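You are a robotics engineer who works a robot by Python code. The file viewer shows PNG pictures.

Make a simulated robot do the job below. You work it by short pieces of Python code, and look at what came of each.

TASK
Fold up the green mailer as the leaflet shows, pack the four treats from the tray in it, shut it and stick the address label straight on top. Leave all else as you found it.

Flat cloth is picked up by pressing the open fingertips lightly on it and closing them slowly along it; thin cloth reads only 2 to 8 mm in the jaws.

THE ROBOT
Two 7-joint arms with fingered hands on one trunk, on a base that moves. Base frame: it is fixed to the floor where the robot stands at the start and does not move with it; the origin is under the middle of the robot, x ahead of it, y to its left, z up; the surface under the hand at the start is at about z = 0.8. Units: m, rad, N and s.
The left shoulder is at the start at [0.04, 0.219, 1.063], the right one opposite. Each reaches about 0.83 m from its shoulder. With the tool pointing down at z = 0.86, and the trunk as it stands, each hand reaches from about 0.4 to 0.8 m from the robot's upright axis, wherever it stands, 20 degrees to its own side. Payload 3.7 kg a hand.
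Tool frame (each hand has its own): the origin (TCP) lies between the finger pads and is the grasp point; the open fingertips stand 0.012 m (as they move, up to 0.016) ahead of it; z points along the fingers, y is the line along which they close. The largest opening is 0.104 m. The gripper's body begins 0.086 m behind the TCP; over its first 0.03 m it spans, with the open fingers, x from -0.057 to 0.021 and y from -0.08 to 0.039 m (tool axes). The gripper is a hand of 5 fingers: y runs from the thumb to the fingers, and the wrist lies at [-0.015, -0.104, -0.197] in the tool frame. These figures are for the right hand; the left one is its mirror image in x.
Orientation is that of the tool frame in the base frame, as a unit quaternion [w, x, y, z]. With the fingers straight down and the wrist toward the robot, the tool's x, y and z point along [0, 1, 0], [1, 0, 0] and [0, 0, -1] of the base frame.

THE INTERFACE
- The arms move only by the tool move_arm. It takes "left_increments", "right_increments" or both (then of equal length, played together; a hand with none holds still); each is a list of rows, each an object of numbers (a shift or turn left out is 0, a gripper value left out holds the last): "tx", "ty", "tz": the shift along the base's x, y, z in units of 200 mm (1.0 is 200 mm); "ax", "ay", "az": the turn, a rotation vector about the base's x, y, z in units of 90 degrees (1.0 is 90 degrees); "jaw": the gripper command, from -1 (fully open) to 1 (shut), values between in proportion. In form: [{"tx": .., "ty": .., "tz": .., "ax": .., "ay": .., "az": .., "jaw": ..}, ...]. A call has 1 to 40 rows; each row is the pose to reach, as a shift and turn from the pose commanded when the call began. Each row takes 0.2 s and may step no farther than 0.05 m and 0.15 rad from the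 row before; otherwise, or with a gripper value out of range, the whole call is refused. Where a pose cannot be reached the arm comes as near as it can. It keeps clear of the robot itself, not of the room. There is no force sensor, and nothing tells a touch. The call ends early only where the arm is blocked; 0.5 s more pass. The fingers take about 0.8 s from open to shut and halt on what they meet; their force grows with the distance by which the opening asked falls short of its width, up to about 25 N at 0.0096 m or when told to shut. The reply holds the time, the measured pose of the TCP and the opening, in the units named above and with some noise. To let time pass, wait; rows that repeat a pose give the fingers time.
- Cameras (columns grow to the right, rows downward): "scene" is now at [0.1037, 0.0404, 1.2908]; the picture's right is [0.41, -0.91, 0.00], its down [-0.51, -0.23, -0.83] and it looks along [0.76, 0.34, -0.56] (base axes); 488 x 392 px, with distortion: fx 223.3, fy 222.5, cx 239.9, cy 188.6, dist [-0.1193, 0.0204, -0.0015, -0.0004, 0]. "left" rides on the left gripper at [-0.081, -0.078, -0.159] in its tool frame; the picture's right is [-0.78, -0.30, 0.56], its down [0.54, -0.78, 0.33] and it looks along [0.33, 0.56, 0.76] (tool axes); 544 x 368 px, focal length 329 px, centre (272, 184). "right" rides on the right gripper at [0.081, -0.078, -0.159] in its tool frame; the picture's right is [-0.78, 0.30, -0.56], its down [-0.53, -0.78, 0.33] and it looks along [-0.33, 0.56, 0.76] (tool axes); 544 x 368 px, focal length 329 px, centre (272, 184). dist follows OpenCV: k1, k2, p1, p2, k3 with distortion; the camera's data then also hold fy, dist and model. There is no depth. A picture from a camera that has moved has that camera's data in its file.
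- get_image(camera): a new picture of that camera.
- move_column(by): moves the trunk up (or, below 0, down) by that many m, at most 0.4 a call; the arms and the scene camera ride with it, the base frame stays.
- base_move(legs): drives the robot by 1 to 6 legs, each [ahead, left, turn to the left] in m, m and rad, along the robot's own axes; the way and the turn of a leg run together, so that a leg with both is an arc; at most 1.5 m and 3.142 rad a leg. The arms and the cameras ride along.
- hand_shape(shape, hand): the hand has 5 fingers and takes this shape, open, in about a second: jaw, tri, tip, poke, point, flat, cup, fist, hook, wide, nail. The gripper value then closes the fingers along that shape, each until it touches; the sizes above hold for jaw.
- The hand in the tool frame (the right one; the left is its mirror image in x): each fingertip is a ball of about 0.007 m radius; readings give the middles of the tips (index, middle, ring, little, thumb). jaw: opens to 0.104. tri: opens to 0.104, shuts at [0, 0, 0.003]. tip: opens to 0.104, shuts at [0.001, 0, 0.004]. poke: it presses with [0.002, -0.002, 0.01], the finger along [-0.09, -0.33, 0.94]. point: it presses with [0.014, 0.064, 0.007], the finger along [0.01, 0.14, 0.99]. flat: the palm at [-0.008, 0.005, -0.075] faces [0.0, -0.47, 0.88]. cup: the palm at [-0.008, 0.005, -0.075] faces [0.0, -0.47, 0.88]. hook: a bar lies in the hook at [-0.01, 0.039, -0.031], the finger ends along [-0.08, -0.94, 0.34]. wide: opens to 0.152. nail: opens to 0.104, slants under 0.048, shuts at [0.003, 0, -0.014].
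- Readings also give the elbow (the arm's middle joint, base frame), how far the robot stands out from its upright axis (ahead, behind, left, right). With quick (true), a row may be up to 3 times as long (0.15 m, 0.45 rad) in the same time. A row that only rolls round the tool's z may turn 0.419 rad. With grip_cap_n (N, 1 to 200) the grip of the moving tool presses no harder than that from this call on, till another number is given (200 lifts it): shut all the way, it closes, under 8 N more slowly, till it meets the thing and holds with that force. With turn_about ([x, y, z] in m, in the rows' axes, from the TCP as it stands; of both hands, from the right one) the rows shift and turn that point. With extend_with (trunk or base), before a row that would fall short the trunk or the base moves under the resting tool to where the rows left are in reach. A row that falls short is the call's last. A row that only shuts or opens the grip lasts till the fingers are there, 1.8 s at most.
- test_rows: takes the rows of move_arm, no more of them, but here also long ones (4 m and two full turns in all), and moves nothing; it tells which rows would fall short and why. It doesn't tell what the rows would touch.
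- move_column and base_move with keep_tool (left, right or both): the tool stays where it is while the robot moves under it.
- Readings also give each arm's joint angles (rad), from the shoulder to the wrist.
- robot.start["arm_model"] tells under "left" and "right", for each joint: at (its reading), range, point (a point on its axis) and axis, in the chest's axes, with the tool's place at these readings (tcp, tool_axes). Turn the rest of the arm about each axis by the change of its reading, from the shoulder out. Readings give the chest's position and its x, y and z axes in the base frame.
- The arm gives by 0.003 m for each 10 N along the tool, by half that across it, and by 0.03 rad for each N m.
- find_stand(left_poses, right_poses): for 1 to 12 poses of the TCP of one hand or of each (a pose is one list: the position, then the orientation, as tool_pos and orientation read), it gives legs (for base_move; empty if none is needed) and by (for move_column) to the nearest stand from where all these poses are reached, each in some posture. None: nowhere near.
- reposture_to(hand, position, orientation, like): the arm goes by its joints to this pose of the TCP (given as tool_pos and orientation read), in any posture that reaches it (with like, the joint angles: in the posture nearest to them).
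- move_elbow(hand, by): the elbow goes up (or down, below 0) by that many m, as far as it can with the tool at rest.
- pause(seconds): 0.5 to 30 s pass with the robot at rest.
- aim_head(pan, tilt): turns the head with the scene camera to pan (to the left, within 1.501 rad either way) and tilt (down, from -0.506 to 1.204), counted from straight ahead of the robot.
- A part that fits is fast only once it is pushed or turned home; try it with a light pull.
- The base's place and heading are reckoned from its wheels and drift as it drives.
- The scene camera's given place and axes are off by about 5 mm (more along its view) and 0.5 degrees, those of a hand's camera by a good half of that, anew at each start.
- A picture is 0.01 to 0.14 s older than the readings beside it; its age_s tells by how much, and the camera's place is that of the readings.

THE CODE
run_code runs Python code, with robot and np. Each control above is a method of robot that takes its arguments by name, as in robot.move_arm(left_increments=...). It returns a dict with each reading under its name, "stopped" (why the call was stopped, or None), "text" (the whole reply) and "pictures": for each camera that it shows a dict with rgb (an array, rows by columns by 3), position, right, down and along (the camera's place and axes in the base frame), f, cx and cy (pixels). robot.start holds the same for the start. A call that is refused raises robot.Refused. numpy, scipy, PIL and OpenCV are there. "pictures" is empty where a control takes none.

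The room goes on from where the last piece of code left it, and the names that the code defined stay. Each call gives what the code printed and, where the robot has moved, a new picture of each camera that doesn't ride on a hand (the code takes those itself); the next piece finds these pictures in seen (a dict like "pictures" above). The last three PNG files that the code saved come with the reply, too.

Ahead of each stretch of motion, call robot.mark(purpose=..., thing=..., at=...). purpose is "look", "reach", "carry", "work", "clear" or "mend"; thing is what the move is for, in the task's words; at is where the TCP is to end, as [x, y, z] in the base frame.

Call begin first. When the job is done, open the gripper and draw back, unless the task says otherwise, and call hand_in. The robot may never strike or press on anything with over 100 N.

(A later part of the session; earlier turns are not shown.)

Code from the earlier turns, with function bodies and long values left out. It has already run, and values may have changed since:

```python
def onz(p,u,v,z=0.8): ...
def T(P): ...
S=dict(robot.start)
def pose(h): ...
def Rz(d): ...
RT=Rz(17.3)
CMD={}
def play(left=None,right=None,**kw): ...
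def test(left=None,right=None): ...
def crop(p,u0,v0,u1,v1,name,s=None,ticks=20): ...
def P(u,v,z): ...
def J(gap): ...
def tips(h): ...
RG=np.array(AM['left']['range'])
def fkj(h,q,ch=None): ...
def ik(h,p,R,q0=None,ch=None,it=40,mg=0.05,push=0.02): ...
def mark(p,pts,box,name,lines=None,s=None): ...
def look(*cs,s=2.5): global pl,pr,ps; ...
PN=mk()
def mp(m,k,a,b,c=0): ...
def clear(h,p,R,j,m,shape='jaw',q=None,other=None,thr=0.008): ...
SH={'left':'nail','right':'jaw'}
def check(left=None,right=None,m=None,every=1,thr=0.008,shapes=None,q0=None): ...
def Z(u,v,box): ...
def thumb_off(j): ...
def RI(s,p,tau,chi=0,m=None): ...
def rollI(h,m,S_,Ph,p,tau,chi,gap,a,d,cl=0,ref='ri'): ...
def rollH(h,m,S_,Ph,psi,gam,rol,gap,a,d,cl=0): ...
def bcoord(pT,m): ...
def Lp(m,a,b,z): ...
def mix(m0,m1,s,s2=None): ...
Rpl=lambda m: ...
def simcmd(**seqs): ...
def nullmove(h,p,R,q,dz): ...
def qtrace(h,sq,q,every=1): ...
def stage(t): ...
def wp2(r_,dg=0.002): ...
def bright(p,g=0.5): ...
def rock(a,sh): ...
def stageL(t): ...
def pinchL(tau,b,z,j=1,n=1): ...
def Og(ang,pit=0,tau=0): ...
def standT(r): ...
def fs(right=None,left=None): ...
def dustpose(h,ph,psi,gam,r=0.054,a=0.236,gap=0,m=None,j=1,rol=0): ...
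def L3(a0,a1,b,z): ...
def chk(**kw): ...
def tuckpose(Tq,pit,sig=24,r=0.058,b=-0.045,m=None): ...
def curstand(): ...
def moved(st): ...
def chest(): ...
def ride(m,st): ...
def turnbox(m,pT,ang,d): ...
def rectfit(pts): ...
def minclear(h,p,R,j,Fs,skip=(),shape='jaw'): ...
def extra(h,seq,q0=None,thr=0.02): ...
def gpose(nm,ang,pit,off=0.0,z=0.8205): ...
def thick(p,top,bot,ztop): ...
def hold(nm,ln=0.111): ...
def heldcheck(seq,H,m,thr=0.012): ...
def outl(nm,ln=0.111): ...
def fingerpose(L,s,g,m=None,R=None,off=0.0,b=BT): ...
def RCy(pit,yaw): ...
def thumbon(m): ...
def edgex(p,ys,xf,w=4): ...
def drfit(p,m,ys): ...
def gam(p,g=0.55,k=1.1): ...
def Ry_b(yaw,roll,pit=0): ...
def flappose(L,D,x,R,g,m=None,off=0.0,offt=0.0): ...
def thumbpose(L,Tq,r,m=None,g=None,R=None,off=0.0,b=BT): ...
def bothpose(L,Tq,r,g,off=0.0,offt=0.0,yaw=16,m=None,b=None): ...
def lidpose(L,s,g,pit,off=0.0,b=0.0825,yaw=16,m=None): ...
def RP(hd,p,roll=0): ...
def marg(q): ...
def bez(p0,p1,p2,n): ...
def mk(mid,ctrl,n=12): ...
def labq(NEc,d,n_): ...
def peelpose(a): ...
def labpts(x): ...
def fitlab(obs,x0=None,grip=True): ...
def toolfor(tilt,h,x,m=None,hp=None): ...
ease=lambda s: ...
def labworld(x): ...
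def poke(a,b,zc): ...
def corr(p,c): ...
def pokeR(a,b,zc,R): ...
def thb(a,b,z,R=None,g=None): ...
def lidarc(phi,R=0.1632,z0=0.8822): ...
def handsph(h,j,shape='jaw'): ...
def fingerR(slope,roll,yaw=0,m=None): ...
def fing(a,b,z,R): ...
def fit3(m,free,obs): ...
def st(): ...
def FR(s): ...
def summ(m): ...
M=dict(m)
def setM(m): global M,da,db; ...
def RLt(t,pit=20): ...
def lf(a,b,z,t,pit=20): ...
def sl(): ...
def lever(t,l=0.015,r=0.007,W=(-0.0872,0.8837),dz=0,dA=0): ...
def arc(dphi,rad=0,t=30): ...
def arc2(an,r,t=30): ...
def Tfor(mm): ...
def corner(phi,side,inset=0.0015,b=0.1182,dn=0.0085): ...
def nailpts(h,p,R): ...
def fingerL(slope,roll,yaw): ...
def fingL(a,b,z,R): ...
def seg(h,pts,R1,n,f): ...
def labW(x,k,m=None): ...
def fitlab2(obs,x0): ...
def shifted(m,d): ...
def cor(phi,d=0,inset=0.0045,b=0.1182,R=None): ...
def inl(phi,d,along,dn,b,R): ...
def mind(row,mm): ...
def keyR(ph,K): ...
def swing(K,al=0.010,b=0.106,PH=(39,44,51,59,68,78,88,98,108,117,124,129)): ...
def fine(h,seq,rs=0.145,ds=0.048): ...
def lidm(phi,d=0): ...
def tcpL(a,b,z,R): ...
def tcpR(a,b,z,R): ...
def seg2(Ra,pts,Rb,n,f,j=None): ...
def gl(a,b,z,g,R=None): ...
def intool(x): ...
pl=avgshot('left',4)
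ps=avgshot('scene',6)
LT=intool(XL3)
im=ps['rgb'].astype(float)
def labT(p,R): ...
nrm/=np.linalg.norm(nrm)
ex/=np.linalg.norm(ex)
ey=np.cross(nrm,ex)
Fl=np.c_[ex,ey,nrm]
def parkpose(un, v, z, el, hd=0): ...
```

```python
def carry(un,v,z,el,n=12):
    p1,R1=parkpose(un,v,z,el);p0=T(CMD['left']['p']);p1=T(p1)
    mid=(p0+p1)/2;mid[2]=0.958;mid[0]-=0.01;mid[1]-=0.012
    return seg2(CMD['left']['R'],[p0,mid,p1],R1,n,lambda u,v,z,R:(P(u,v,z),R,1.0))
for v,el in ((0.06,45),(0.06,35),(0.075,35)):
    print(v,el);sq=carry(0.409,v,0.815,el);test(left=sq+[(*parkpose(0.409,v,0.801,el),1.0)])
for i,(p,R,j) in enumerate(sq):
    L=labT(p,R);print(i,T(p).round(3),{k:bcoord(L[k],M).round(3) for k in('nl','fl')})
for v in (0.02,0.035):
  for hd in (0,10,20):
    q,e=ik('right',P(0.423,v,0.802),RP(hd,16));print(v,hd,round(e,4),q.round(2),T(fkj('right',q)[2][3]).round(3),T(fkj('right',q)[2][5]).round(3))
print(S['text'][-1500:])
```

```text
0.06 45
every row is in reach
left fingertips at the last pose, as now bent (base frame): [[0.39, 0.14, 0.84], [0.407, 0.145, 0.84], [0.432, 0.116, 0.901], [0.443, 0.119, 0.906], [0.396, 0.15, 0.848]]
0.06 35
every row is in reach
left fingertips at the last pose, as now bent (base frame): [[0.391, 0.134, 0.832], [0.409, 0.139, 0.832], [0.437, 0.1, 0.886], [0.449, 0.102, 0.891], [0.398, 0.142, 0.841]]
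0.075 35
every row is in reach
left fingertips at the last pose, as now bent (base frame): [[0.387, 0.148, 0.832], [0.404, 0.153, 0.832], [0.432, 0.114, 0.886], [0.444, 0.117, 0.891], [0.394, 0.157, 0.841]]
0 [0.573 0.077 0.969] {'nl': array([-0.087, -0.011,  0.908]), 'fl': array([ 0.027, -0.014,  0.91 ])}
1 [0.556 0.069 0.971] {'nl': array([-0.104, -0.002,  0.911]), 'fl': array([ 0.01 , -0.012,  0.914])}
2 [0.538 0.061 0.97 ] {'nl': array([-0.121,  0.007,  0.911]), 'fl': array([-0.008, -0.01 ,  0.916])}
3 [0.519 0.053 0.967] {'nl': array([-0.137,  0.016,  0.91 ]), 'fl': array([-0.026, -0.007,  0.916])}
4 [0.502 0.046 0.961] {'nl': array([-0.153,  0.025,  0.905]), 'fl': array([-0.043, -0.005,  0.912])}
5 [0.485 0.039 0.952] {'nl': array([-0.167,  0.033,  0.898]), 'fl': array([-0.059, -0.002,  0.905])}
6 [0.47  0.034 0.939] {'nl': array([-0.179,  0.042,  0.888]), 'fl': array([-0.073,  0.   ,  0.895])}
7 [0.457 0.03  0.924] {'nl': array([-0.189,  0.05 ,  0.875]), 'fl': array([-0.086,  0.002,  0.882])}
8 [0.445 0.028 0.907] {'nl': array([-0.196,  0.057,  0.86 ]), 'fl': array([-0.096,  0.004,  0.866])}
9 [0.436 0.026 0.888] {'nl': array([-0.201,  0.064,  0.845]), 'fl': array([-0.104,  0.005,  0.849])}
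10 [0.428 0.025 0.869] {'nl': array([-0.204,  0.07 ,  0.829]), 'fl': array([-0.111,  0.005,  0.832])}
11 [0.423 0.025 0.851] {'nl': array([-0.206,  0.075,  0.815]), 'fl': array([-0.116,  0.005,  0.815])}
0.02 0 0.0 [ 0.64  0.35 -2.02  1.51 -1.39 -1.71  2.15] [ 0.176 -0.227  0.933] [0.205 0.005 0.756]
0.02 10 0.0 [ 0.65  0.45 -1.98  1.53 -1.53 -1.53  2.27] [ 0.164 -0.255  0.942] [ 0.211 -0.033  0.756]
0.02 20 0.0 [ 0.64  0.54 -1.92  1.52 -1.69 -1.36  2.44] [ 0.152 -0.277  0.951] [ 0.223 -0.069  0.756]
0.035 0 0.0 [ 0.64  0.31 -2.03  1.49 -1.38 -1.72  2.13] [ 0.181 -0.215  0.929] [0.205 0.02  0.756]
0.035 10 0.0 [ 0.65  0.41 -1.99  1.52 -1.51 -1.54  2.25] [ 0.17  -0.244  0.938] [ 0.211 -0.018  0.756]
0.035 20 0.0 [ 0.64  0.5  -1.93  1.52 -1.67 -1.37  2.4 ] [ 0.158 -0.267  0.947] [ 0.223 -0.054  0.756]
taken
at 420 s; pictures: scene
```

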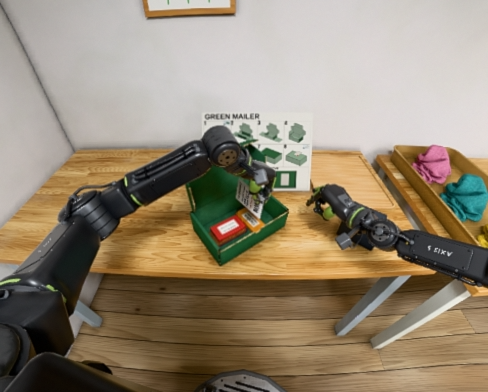

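```python
UN,VL,EL=0.409,0.052,36
p1,R1=parkpose(UN,VL,0.822,EL);p0=T(CMD['left']['p']);print(T(p1))
Ls=seg2(CMD['left']['R'],[p0,(0.49,0.035,0.968),(0.432,0.004,0.915),T(p1)],R1,13,lambda u,v,z,R:(P(u,v,z),R,1.0))
for i,(p,R,j) in enumerate(Ls):
    L=labT(p,R);print(i,T(p).round(3),{k:bcoord(L[k],M).round(3) for k in('nl','fl')})
pr0=T(CMD['right']['p'])
for tgt in [(0.64,-0.13,1.03)]:
    Rs=seg2(CMD['right']['R'],[pr0,tgt],CMD['right']['R'],7,lambda u,v,z,R:(P(u,v,z),R,-1.0))
    check(left=Ls,right=Rs,m=M,thr=0.02);extra('right',Rs)
test(left=Ls+[(*parkpose(UN,VL,0.80,EL),1.0)],right=Rs);print(SH,CMD['right']['j'])
```

```text
[0.4226 0.0028 0.8593]
0 [0.574 0.078 0.971] {'nl': array([-0.086, -0.011,  0.91 ]), 'fl': array([ 0.028, -0.015,  0.911])}
1 [0.558 0.07  0.975] {'nl': array([-0.101, -0.004,  0.915]), 'fl': array([ 0.012, -0.013,  0.918])}
2 [0.541 0.062 0.977] {'nl': array([-0.118,  0.004,  0.918]), 'fl': array([-0.005, -0.011,  0.923])}
3 [0.523 0.052 0.977] {'nl': array([-0.135,  0.011,  0.919]), 'fl': array([-0.024, -0.009,  0.924])}
4 [0.505 0.043 0.973] {'nl': array([-0.153,  0.019,  0.917]), 'fl': array([-0.043, -0.008,  0.923])}
5 [0.487 0.033 0.966] {'nl': array([-0.171,  0.026,  0.912]), 'fl': array([-0.062, -0.007,  0.918])}
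6 [0.469 0.024 0.956] {'nl': array([-0.188,  0.032,  0.903]), 'fl': array([-0.081, -0.006,  0.91 ])}
7 [0.452 0.014 0.943] {'nl': array([-0.204,  0.038,  0.892]), 'fl': array([-0.1  , -0.006,  0.898])}
8 [0.439 0.007 0.927] {'nl': array([-0.216,  0.043,  0.878]), 'fl': array([-0.114, -0.007,  0.885])}
9 [0.43  0.003 0.91 ] {'nl': array([-0.223,  0.047,  0.864]), 'fl': array([-0.123, -0.008,  0.869])}
10 [0.425 0.001 0.893] {'nl': array([-0.225,  0.051,  0.849]), 'fl': array([-0.129, -0.009,  0.853])}
11 [0.422 0.001 0.875] {'nl': array([-0.224,  0.054,  0.835]), 'fl': array([-0.13 , -0.011,  0.837])}
12 [0.423 0.003 0.859] {'nl': array([-0.22 ,  0.057,  0.822]), 'fl': array([-0.13 , -0.013,  0.822])}
r 6 [ 0.64 -0.13  1.03]  [ 1.45  0.82 -1.63  1.51 -0.91  0.07  2.52] 
l 11 [0.422 0.001 0.875]   other:wr__ 9
l 12 [0.423 0.003 0.859]  [ 1.29 -0.04 -1.56  1.3   1.28 -1.65 -0.01] other:wr__ 3
every row is in reach
left fingertips at the last pose, as now bent (base frame): [[0.394, 0.127, 0.832], [0.411, 0.132, 0.832], [0.439, 0.094, 0.887], [0.45, 0.096, 0.891], [0.4, 0.135, 0.841]]
right fingertips at the last pose, as now bent (base frame): [[0.648, 0.069, 1.027], [0.634, 0.032, 1.06], [0.641, 0.015, 1.062], [0.645, 0.002, 1.065], [0.627, 0.046, 1.058]]
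{'left': 'jaw', 'right': 'poke'} -1.0
at 420 s; pictures: scene
```

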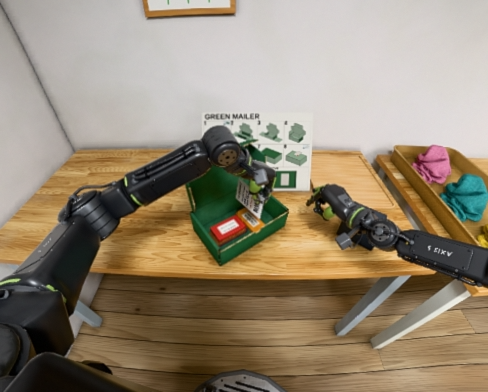

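```python
Rs=seg2(CMD['right']['R'],[pr0,(0.635,-0.19,1.02)],CMD['right']['R'],7,lambda u,v,z,R:(P(u,v,z),R,-1.0))
check(left=Ls+[(*parkpose(UN,VL,0.80,EL),1.0)],right=Rs,m=M,thr=0.03);extra('right',Rs)
robot.mark(purpose='mend',thing='address label: lay it on the table edge while the mailer is shut again',at=list(map(float,Ls[-1][0])))
play(left=Ls,right=Rs)
look('scene','left')
```

```text
r 6 [ 0.635 -0.19   1.02 ]  [ 1.14  0.86 -1.16  1.4  -1.01  0.34  2.4 ] 
l 13 [0.423 0.003 0.837]  [ 1.26 -0.04 -1.59  1.27  1.27 -1.61 -0.02] table:ri_ 25,ri 26
left T [0.4224 0.0024 0.8578] err mm [-0.2 -0.4 -1.5] rot [-0.3 -0.  -0.3] gap 0.0 q [ 1.25 -0.04 -1.5   1.3   1.22 -1.69 -0.04] elb [0.41 0.23 1.08]
    index [0.4136 0.003  0.8526] thumb [0.4225 0.0098 0.8616] tool [-0.0089, 0.0033, 0.004] [0.0, -0.0079, 0.0025]
right T [ 0.6344 -0.1902  1.018 ] err mm [-0.6 -0.2 -2. ] rot [ 0.2 -0.2 -0.1] gap 0.0 q [ 1.16  0.86 -1.2   1.4  -0.94  0.32  2.34] elb [ 0.17 -0.37  1.1 ]
    index [ 0.6344 -0.1864  1.016 ] thumb [ 0.6077 -0.2017  1.0478] tool [0.0031, -0.0003, 0.003] [0.0061, -0.0022, -0.0411]
at 423 s; pictures: scene, scene.png, left.png
```

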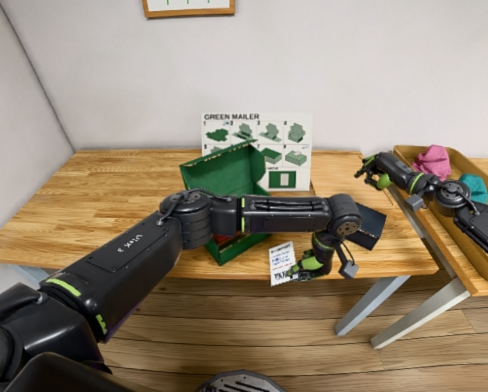

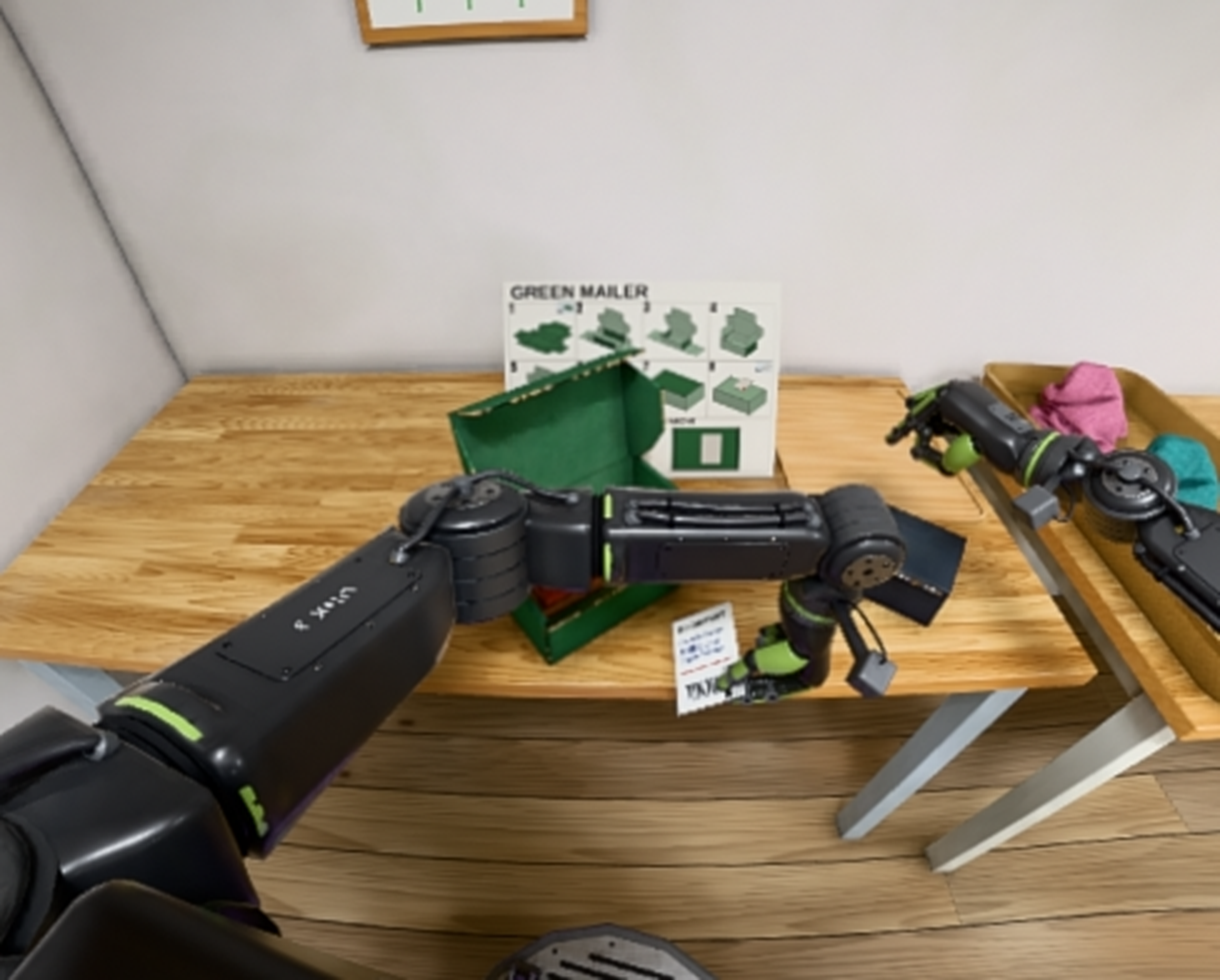

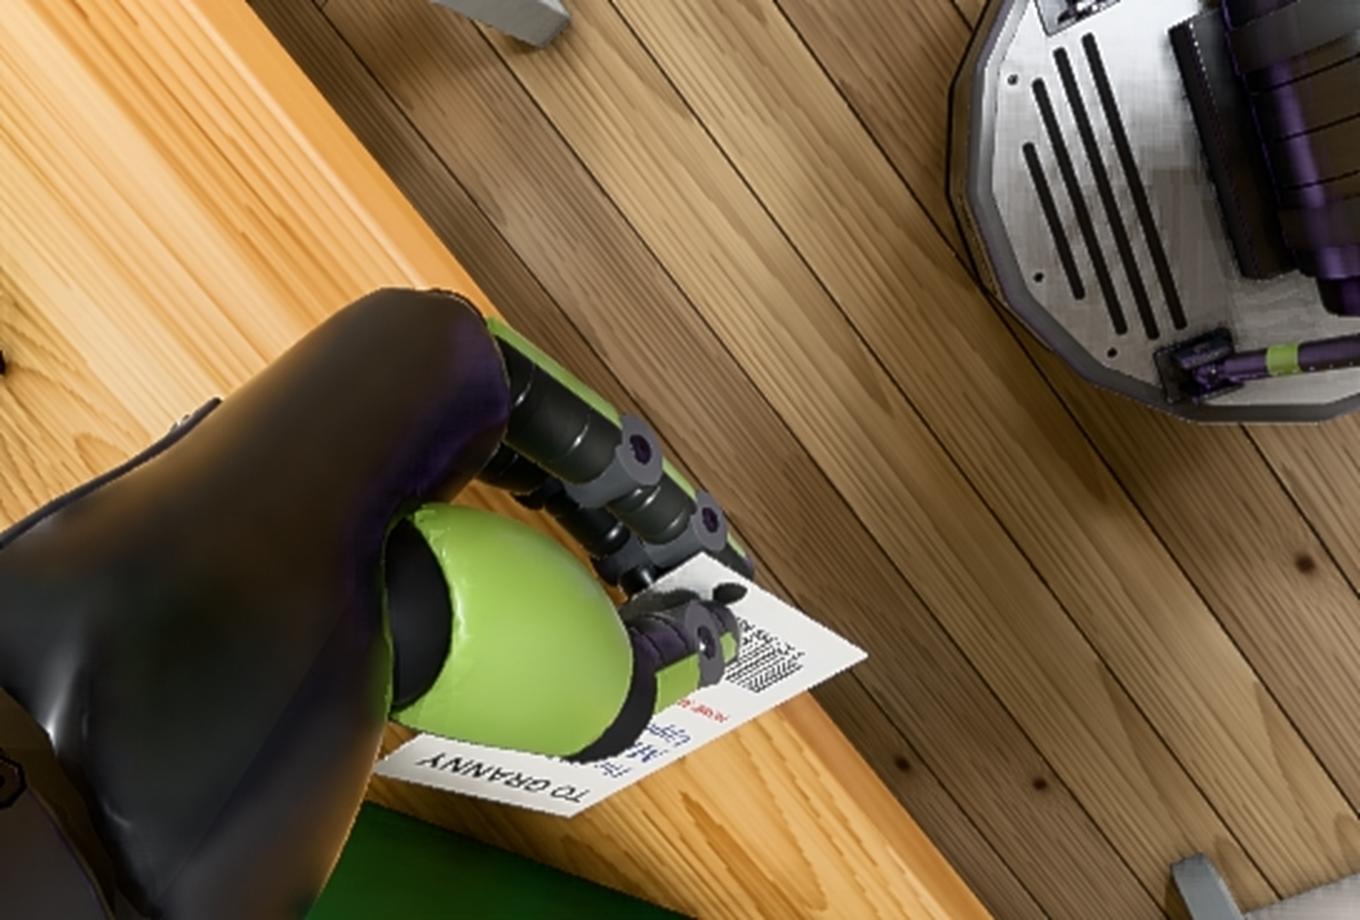

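```python
fbx=(0,0,544,368)
for u,v in ((175,0),(425,285),(765,700),(955,920)):print('top',T(onz(pl,u/2.5-.3,v/2.5-.3)).round(4))
for u,v in ((248,0),(492,312),(810,695),(990,915)):print('low',T(onz(pl,u/2.5-.3,v/2.5-.3,0.775)).round(4))
print(T(pl['position']))
L=labT(*pose('left'));print(L)
mark(pl,list(L.values()),fbx,'a',lines=[[(0.446,-0.2,0.8),(0.446,0.2,0.8)]])
mark(ps,list(L.values()),(230,220,340,300),'b',lines=[[(0.446,-0.2,0.8),(0.446,0.2,0.8)]])
```

```text
top [ 0.4566 -0.2057  0.8   ]
top [ 0.4523 -0.104   0.8   ]
top [0.4517 0.0607 0.8   ]
top [0.4485 0.1621 0.8   ]
low [ 0.4504 -0.2064  0.775 ]
low [ 0.4522 -0.0896  0.775 ]
low [0.4493 0.0795 0.775 ]
low [0.4483 0.1891 0.775 ]
[ 0.3396 -0.05    1.0252]
{'nl': array([0.4091, 0.0515, 0.8202]), 'nr': array([ 0.4088, -0.0098,  0.8652]), 'fl': array([0.523 , 0.0508, 0.8203]), 'fr': array([ 0.5226, -0.0105,  0.8652])}
at 423 s; pictures: a.png, b.png
```

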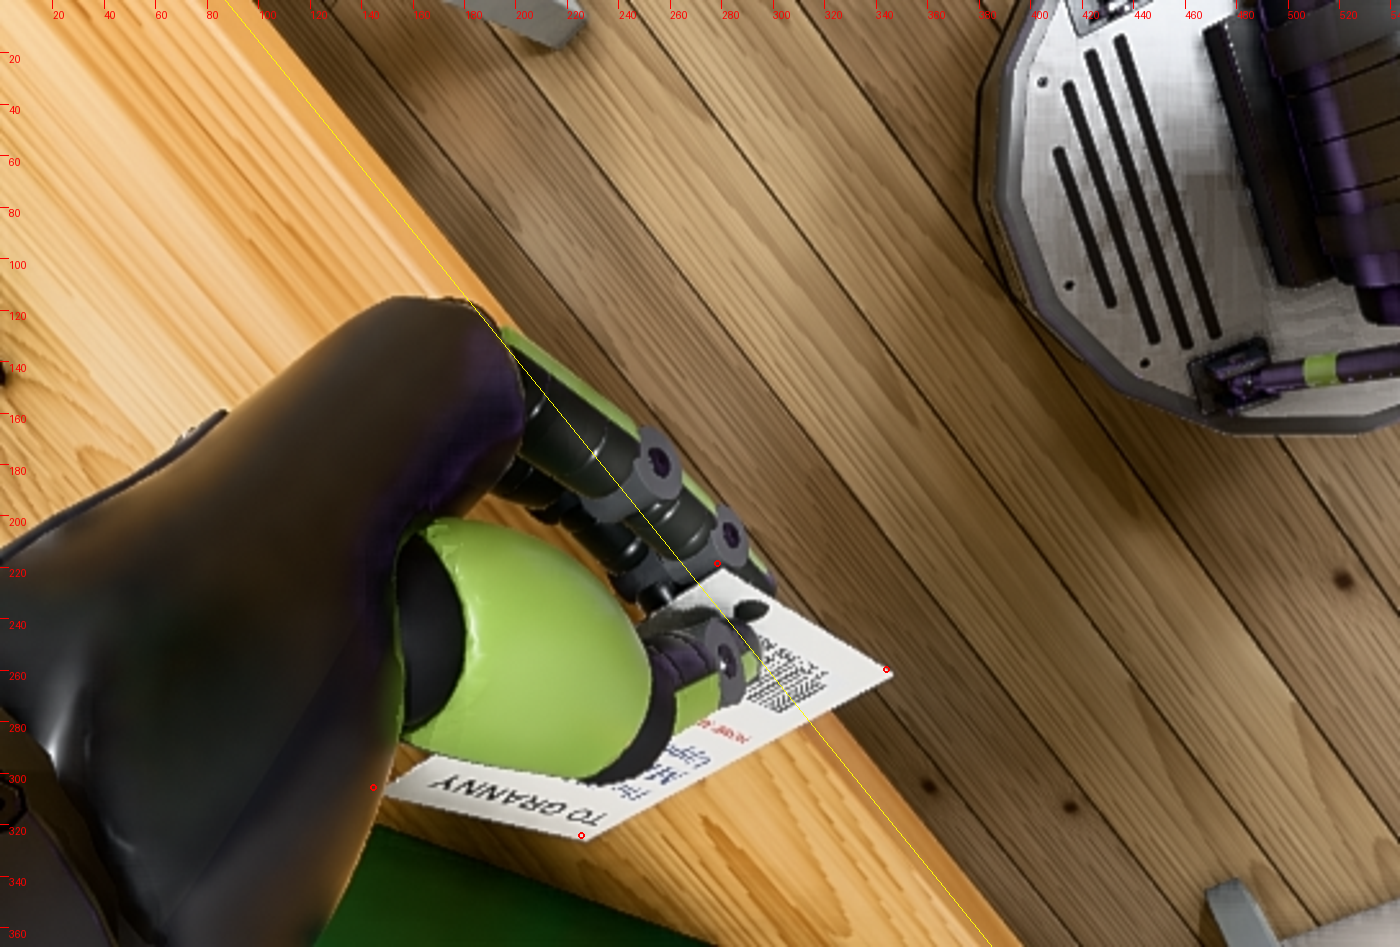

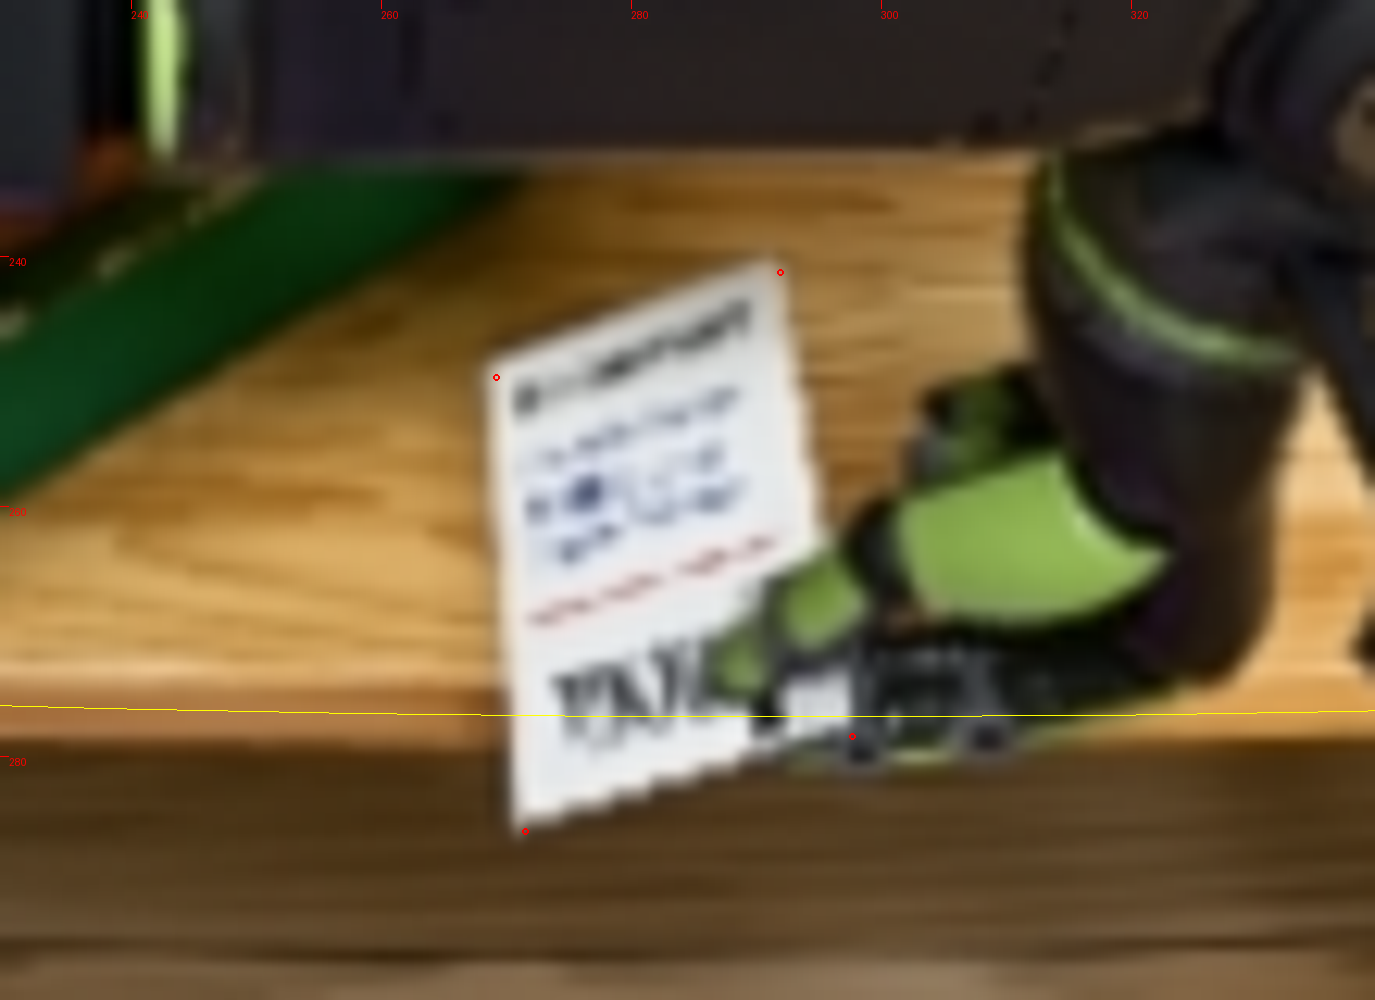

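```python
UN=0.416
pA,RA=parkpose(UN,VL,0.802,EL);pc=CMD['left']['p']
Ls=[(pc+(pA-pc)*s,RA,1.0) for s in (0.4,0.72,0.92,1.0,1.0)]
def ballpos(el,s,n):return np.array([VL-s*np.cos(np.radians(el))-n*np.sin(np.radians(el)),0.802+s*np.sin(np.radians(el))-n*np.cos(np.radians(el))])
uT=T(pA)[0]
for el,s,n,g in [(36,.0575,.0068,.004),(33,.058,.0073,.012),(28,.060,.0073,.022),(22,.062,.0075,.032),(16,.064,.009,.042),(10,.066,.011,.052),(5,.067,.013,.061),(0,.068,.015,.068),(-2,.069,.016,.072)]:
    b=ballpos(el,s,n);off=T(RA@np.array([0,0.007+g/2,0.004+0.003*min(1,g/0.04)]));p=P(uT,b[0]-off[1],b[1]-off[2]);Ls.append((p,RA,J(g)));print(T(p).round(4),g,b.round(4))
print(T(pA))
test(left=Ls)
```

```text
[0.4296 0.0048 0.8397] 0.004 [0.0015 0.8303]
[0.4296 0.0052 0.8401] 0.012 [-0.0006  0.8275]
[0.4296 0.0044 0.8404] 0.022 [-0.0044  0.8237]
[0.4296 0.0035 0.839 ] 0.032 [-0.0083  0.8183]
[0.4296 0.003  0.8357] 0.042 [-0.012  0.811]
[0.4296 0.0036 0.8308] 0.052 [-0.0149  0.8026]
[0.4296 0.0058 0.8263] 0.061 [-0.0159  0.7949]
[0.4296 0.0082 0.8208] 0.068 [-0.016  0.787]
[0.4296 0.0092 0.8189] 0.072 [-0.0164  0.7836]
[0.4296 0.0028 0.8393]
every row is in reach
left fingertips at the last pose, as now bent (base frame): [[0.398, 0.135, 0.813], [0.416, 0.14, 0.814], [0.443, 0.102, 0.868], [0.455, 0.104, 0.873], [0.405, 0.144, 0.823]]
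at 423 s; pictures: scene
```

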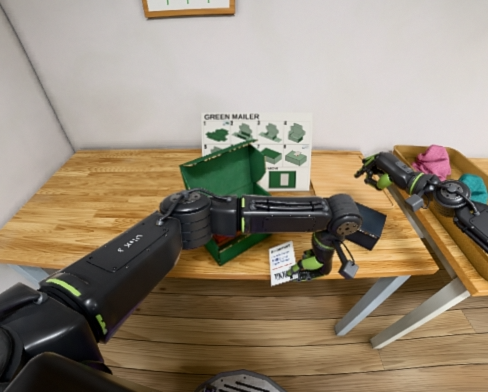

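```python
robot.mark(purpose='mend',thing='address label: lay it flat on the table edge',at=list(map(float,Ls[-1][0])))
play(left=Ls)
look('scene','left');crop(ps,230,220,340,300,'b')
```

```text
left T [0.4308 0.0095 0.8185] err mm [ 1.2  0.3 -0.4] rot [-0.1  0.  -0.2] gap 0.0735 q [ 1.18 -0.03 -1.53  1.24  1.17 -1.62 -0.08] elb [0.4  0.24 1.06]
    index [ 0.4218 -0.018   0.7851] thumb [0.4307 0.0422 0.8461] tool [-0.0088, 0.0431, 0.0043] [-0.0004, -0.0427, 0.0033]
at 428 s; pictures: scene, scene.png, left.png, b.png
```

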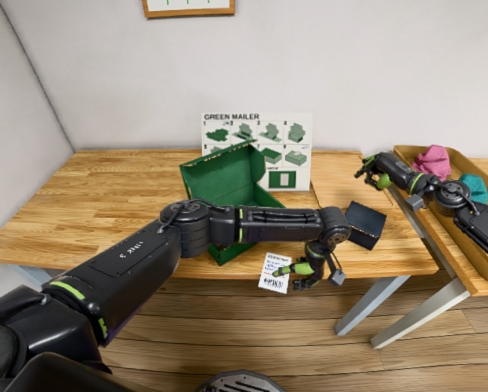

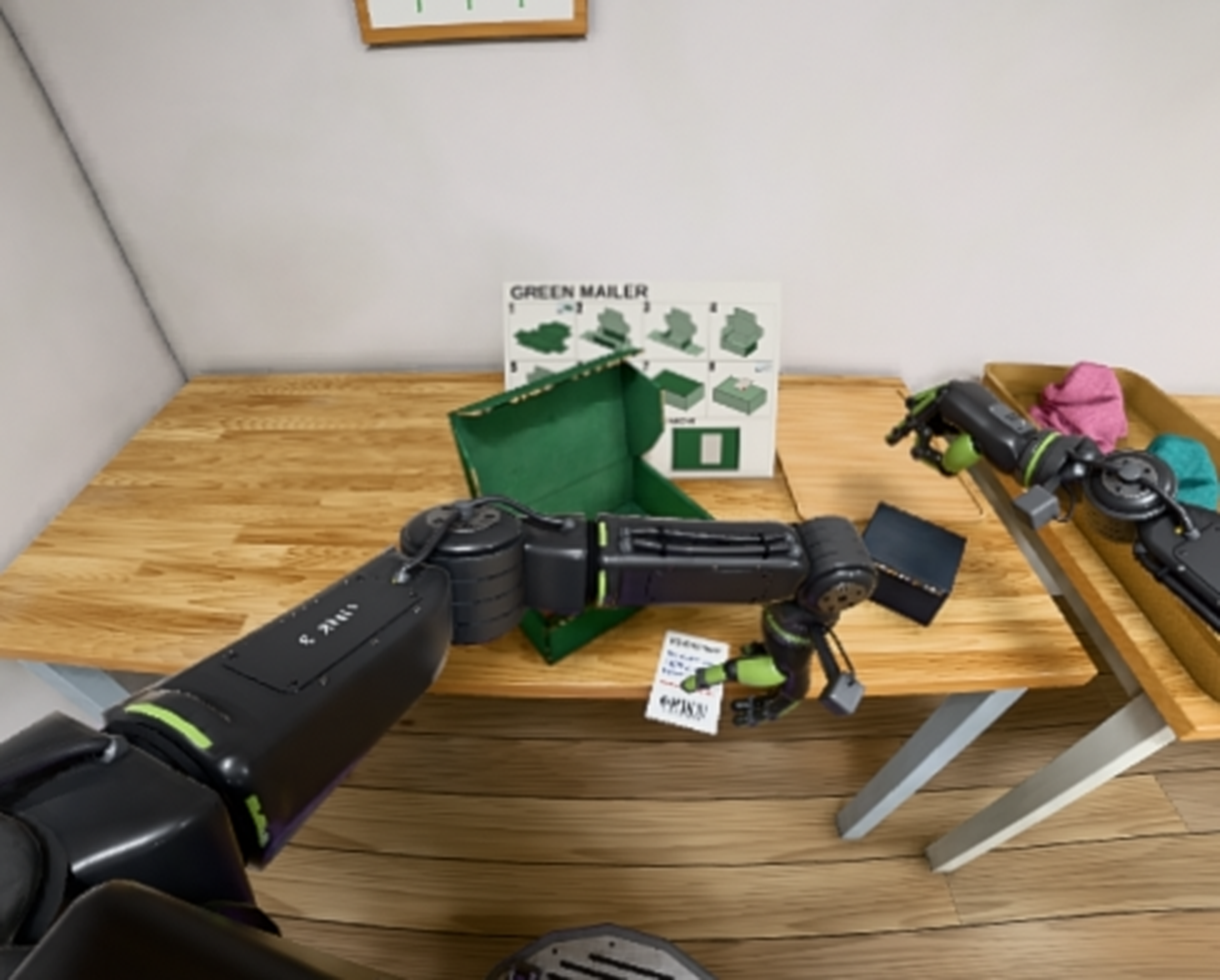

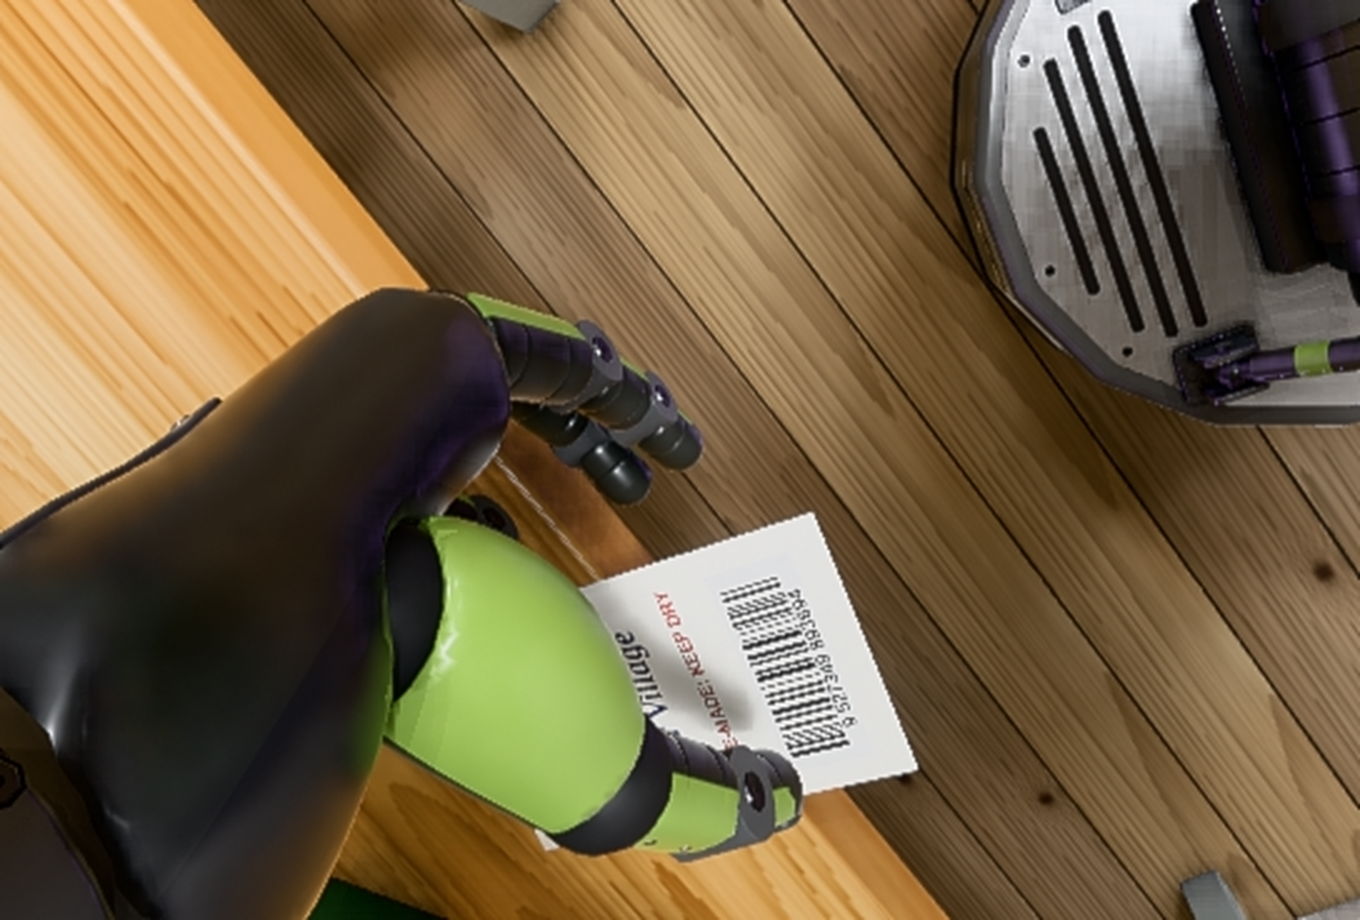

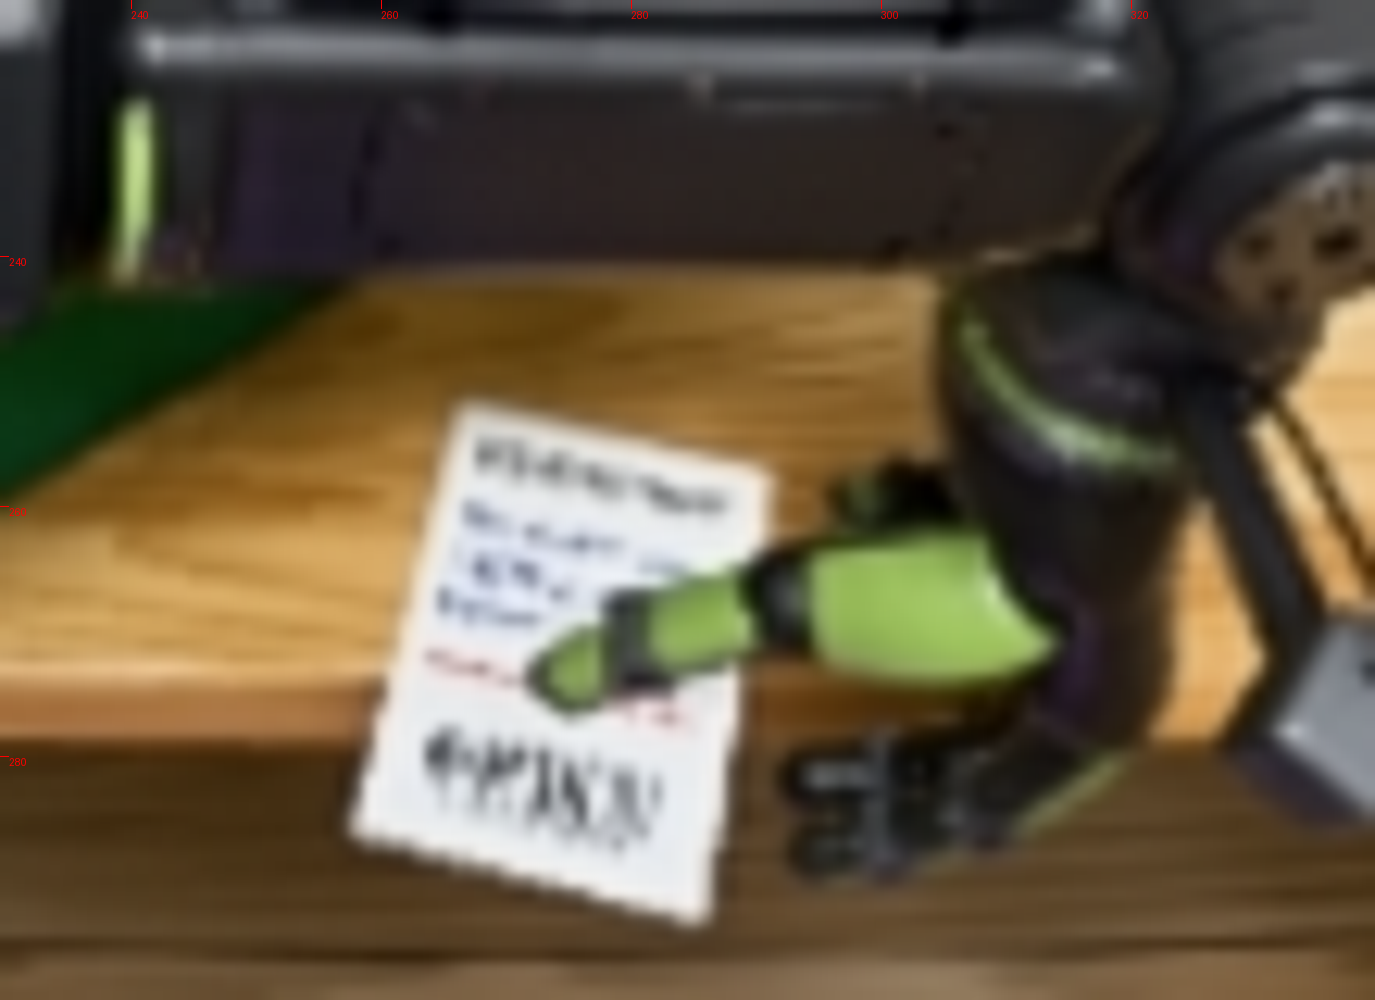

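```python
c_nr=T(onz(pl,812/2.5-.3,513/2.5-.3,0.8008));c_nl=T(onz(pl,918/2.5-.3,769/2.5-.3,0.8008));c_fl=T(onz(pl,546/2.5-.3,851/2.5-.3,0.8008))
print(c_nr,c_nl,c_fl,np.linalg.norm(c_nr-c_nl),np.linalg.norm(c_fl-c_nl),np.degrees(np.arctan2(*(c_fl-c_nl)[[1,0]])),(c_nr+c_fl)/2)
bx=(230,220,340,300)
for u,v in ((460,398),(778,470),(712,930),(346,838)):print(T(onz(ps,*Z(u,v,bx),0.8008)).round(4))
print(tips('left').round(4))
import linecache
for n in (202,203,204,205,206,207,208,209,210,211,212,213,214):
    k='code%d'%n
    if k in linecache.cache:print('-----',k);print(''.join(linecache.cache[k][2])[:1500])
```

```text
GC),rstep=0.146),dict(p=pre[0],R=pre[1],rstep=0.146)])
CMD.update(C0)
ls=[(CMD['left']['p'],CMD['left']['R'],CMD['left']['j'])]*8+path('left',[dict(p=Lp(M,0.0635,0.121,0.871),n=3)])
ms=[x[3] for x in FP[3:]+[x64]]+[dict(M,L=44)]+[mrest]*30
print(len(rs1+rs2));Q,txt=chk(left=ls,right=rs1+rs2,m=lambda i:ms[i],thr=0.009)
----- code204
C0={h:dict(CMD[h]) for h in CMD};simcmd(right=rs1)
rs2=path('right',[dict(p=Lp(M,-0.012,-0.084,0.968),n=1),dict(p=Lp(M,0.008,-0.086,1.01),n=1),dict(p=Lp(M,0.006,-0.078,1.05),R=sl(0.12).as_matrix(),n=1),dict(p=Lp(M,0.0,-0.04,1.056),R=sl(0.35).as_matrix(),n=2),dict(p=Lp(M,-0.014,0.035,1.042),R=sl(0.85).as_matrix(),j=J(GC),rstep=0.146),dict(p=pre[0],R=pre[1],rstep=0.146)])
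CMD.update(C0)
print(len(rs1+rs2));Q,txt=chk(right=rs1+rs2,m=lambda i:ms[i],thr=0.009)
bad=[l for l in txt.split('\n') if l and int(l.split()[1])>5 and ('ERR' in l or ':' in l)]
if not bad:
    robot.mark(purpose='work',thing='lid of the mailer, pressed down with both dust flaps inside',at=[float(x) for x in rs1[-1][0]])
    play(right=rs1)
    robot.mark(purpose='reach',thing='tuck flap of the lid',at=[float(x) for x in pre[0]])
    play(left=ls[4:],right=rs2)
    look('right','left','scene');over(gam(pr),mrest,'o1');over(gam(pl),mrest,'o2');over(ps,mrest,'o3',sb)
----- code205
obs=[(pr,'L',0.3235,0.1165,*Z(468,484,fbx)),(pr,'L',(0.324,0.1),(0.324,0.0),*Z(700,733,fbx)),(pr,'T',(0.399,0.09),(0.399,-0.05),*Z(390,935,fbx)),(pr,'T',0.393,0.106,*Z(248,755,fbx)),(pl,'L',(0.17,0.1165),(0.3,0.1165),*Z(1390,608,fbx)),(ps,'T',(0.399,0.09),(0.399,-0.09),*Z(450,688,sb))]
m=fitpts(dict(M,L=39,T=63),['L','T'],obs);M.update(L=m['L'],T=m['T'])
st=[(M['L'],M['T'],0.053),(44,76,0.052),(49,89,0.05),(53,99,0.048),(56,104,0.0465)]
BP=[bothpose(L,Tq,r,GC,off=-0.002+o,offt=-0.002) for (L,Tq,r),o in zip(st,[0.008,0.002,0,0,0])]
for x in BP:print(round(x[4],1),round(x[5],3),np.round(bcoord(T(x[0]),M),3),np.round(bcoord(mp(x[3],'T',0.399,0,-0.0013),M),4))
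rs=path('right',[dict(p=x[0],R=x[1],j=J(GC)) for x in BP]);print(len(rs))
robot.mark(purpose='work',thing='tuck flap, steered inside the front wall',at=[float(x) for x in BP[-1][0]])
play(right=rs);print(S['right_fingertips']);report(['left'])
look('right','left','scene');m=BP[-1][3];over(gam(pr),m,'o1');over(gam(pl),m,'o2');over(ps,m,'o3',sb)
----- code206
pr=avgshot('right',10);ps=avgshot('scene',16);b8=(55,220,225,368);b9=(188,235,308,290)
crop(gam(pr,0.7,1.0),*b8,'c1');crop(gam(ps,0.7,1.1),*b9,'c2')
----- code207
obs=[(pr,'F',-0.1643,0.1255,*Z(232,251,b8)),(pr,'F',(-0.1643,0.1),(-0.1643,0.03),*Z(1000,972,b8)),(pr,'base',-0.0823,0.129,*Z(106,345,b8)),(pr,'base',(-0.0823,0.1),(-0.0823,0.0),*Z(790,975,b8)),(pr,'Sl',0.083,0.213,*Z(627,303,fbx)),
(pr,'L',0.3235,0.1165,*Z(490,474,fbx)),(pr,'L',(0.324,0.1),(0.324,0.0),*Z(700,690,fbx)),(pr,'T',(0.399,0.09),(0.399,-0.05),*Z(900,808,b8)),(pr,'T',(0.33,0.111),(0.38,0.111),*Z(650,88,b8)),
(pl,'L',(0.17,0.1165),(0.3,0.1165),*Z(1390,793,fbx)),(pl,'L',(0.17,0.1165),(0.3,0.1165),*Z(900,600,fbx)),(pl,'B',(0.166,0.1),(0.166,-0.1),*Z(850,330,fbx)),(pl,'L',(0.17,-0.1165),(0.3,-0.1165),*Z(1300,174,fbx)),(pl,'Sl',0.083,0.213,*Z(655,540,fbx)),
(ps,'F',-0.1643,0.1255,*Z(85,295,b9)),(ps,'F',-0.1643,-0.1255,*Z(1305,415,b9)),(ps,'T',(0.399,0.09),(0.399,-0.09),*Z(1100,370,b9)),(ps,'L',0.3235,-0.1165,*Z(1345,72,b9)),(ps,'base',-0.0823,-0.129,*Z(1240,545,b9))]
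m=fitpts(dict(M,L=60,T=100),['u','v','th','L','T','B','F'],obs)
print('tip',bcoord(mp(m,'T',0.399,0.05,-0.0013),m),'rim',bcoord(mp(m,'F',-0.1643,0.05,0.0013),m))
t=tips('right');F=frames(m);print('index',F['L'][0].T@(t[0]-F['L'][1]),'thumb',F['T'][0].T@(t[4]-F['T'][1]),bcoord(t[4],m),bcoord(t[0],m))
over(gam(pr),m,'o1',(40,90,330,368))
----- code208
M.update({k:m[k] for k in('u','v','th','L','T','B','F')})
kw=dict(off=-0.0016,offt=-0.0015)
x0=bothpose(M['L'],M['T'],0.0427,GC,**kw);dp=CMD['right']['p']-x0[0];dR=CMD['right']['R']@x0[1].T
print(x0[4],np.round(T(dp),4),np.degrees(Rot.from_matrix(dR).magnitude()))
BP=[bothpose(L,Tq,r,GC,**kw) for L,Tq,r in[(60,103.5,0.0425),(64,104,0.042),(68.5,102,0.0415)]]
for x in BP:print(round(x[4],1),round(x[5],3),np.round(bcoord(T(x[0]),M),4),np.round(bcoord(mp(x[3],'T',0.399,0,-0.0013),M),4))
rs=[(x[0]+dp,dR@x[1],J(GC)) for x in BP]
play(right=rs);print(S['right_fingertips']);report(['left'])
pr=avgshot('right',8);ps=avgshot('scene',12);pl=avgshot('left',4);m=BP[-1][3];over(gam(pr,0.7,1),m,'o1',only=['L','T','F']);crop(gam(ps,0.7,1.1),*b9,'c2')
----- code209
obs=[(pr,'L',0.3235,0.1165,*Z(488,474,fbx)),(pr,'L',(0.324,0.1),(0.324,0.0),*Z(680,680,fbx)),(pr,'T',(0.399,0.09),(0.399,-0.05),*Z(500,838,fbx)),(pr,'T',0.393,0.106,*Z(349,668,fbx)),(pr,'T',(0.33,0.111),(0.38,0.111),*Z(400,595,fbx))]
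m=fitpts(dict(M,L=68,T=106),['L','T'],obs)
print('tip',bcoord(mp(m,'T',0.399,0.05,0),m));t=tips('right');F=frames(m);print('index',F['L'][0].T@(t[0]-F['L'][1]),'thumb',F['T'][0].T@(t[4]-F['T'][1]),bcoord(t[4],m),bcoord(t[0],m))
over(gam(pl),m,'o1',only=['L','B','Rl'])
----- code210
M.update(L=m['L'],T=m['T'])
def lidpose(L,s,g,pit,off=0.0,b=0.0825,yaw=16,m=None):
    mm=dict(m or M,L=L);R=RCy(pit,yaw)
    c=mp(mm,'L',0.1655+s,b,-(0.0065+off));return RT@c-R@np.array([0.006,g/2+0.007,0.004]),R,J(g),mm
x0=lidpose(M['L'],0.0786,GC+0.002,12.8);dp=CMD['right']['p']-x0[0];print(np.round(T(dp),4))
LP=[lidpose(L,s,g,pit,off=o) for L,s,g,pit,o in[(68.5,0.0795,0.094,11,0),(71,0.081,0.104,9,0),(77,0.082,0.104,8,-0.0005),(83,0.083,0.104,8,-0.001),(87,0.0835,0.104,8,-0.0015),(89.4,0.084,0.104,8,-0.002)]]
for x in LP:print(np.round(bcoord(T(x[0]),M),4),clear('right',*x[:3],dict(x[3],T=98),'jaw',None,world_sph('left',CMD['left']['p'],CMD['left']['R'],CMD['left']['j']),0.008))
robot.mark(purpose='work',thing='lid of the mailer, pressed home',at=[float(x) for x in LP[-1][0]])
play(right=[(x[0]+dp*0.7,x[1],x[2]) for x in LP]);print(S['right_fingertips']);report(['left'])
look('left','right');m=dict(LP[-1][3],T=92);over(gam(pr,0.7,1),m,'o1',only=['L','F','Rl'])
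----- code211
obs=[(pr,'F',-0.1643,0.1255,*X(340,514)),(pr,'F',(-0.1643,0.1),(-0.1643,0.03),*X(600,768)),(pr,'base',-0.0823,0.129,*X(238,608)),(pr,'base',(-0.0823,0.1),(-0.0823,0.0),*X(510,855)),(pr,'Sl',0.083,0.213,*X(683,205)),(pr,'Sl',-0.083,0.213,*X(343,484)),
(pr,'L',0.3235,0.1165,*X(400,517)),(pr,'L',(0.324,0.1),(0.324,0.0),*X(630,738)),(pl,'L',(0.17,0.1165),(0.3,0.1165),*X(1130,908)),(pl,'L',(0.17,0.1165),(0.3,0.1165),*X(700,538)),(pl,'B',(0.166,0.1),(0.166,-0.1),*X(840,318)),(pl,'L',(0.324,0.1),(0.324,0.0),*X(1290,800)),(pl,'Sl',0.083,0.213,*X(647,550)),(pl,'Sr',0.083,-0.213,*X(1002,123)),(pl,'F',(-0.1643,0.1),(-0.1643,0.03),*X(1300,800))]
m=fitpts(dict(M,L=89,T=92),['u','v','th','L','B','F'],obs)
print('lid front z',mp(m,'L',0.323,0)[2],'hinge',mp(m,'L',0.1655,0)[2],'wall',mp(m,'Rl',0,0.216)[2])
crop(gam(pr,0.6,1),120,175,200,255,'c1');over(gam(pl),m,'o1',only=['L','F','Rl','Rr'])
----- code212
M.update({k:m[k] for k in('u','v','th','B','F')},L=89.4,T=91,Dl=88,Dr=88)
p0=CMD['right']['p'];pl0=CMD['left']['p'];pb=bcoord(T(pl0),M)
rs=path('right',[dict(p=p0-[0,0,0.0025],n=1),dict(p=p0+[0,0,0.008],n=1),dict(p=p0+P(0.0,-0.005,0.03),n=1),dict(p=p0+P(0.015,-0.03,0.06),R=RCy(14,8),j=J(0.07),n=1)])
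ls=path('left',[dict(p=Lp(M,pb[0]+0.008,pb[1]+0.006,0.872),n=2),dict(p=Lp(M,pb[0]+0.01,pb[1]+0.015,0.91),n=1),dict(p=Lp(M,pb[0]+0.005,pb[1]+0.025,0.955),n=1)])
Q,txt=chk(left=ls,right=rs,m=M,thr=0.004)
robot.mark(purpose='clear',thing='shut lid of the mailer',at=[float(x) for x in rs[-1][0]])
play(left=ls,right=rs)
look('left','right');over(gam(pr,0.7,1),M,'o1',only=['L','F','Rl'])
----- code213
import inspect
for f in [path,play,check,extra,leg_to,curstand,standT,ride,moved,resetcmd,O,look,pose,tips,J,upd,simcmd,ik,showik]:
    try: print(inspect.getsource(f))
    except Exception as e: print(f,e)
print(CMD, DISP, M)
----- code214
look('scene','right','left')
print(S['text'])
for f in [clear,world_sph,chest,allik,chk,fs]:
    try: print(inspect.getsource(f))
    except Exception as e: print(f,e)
at 428 s; pictures: none, as the robot has not moved
```

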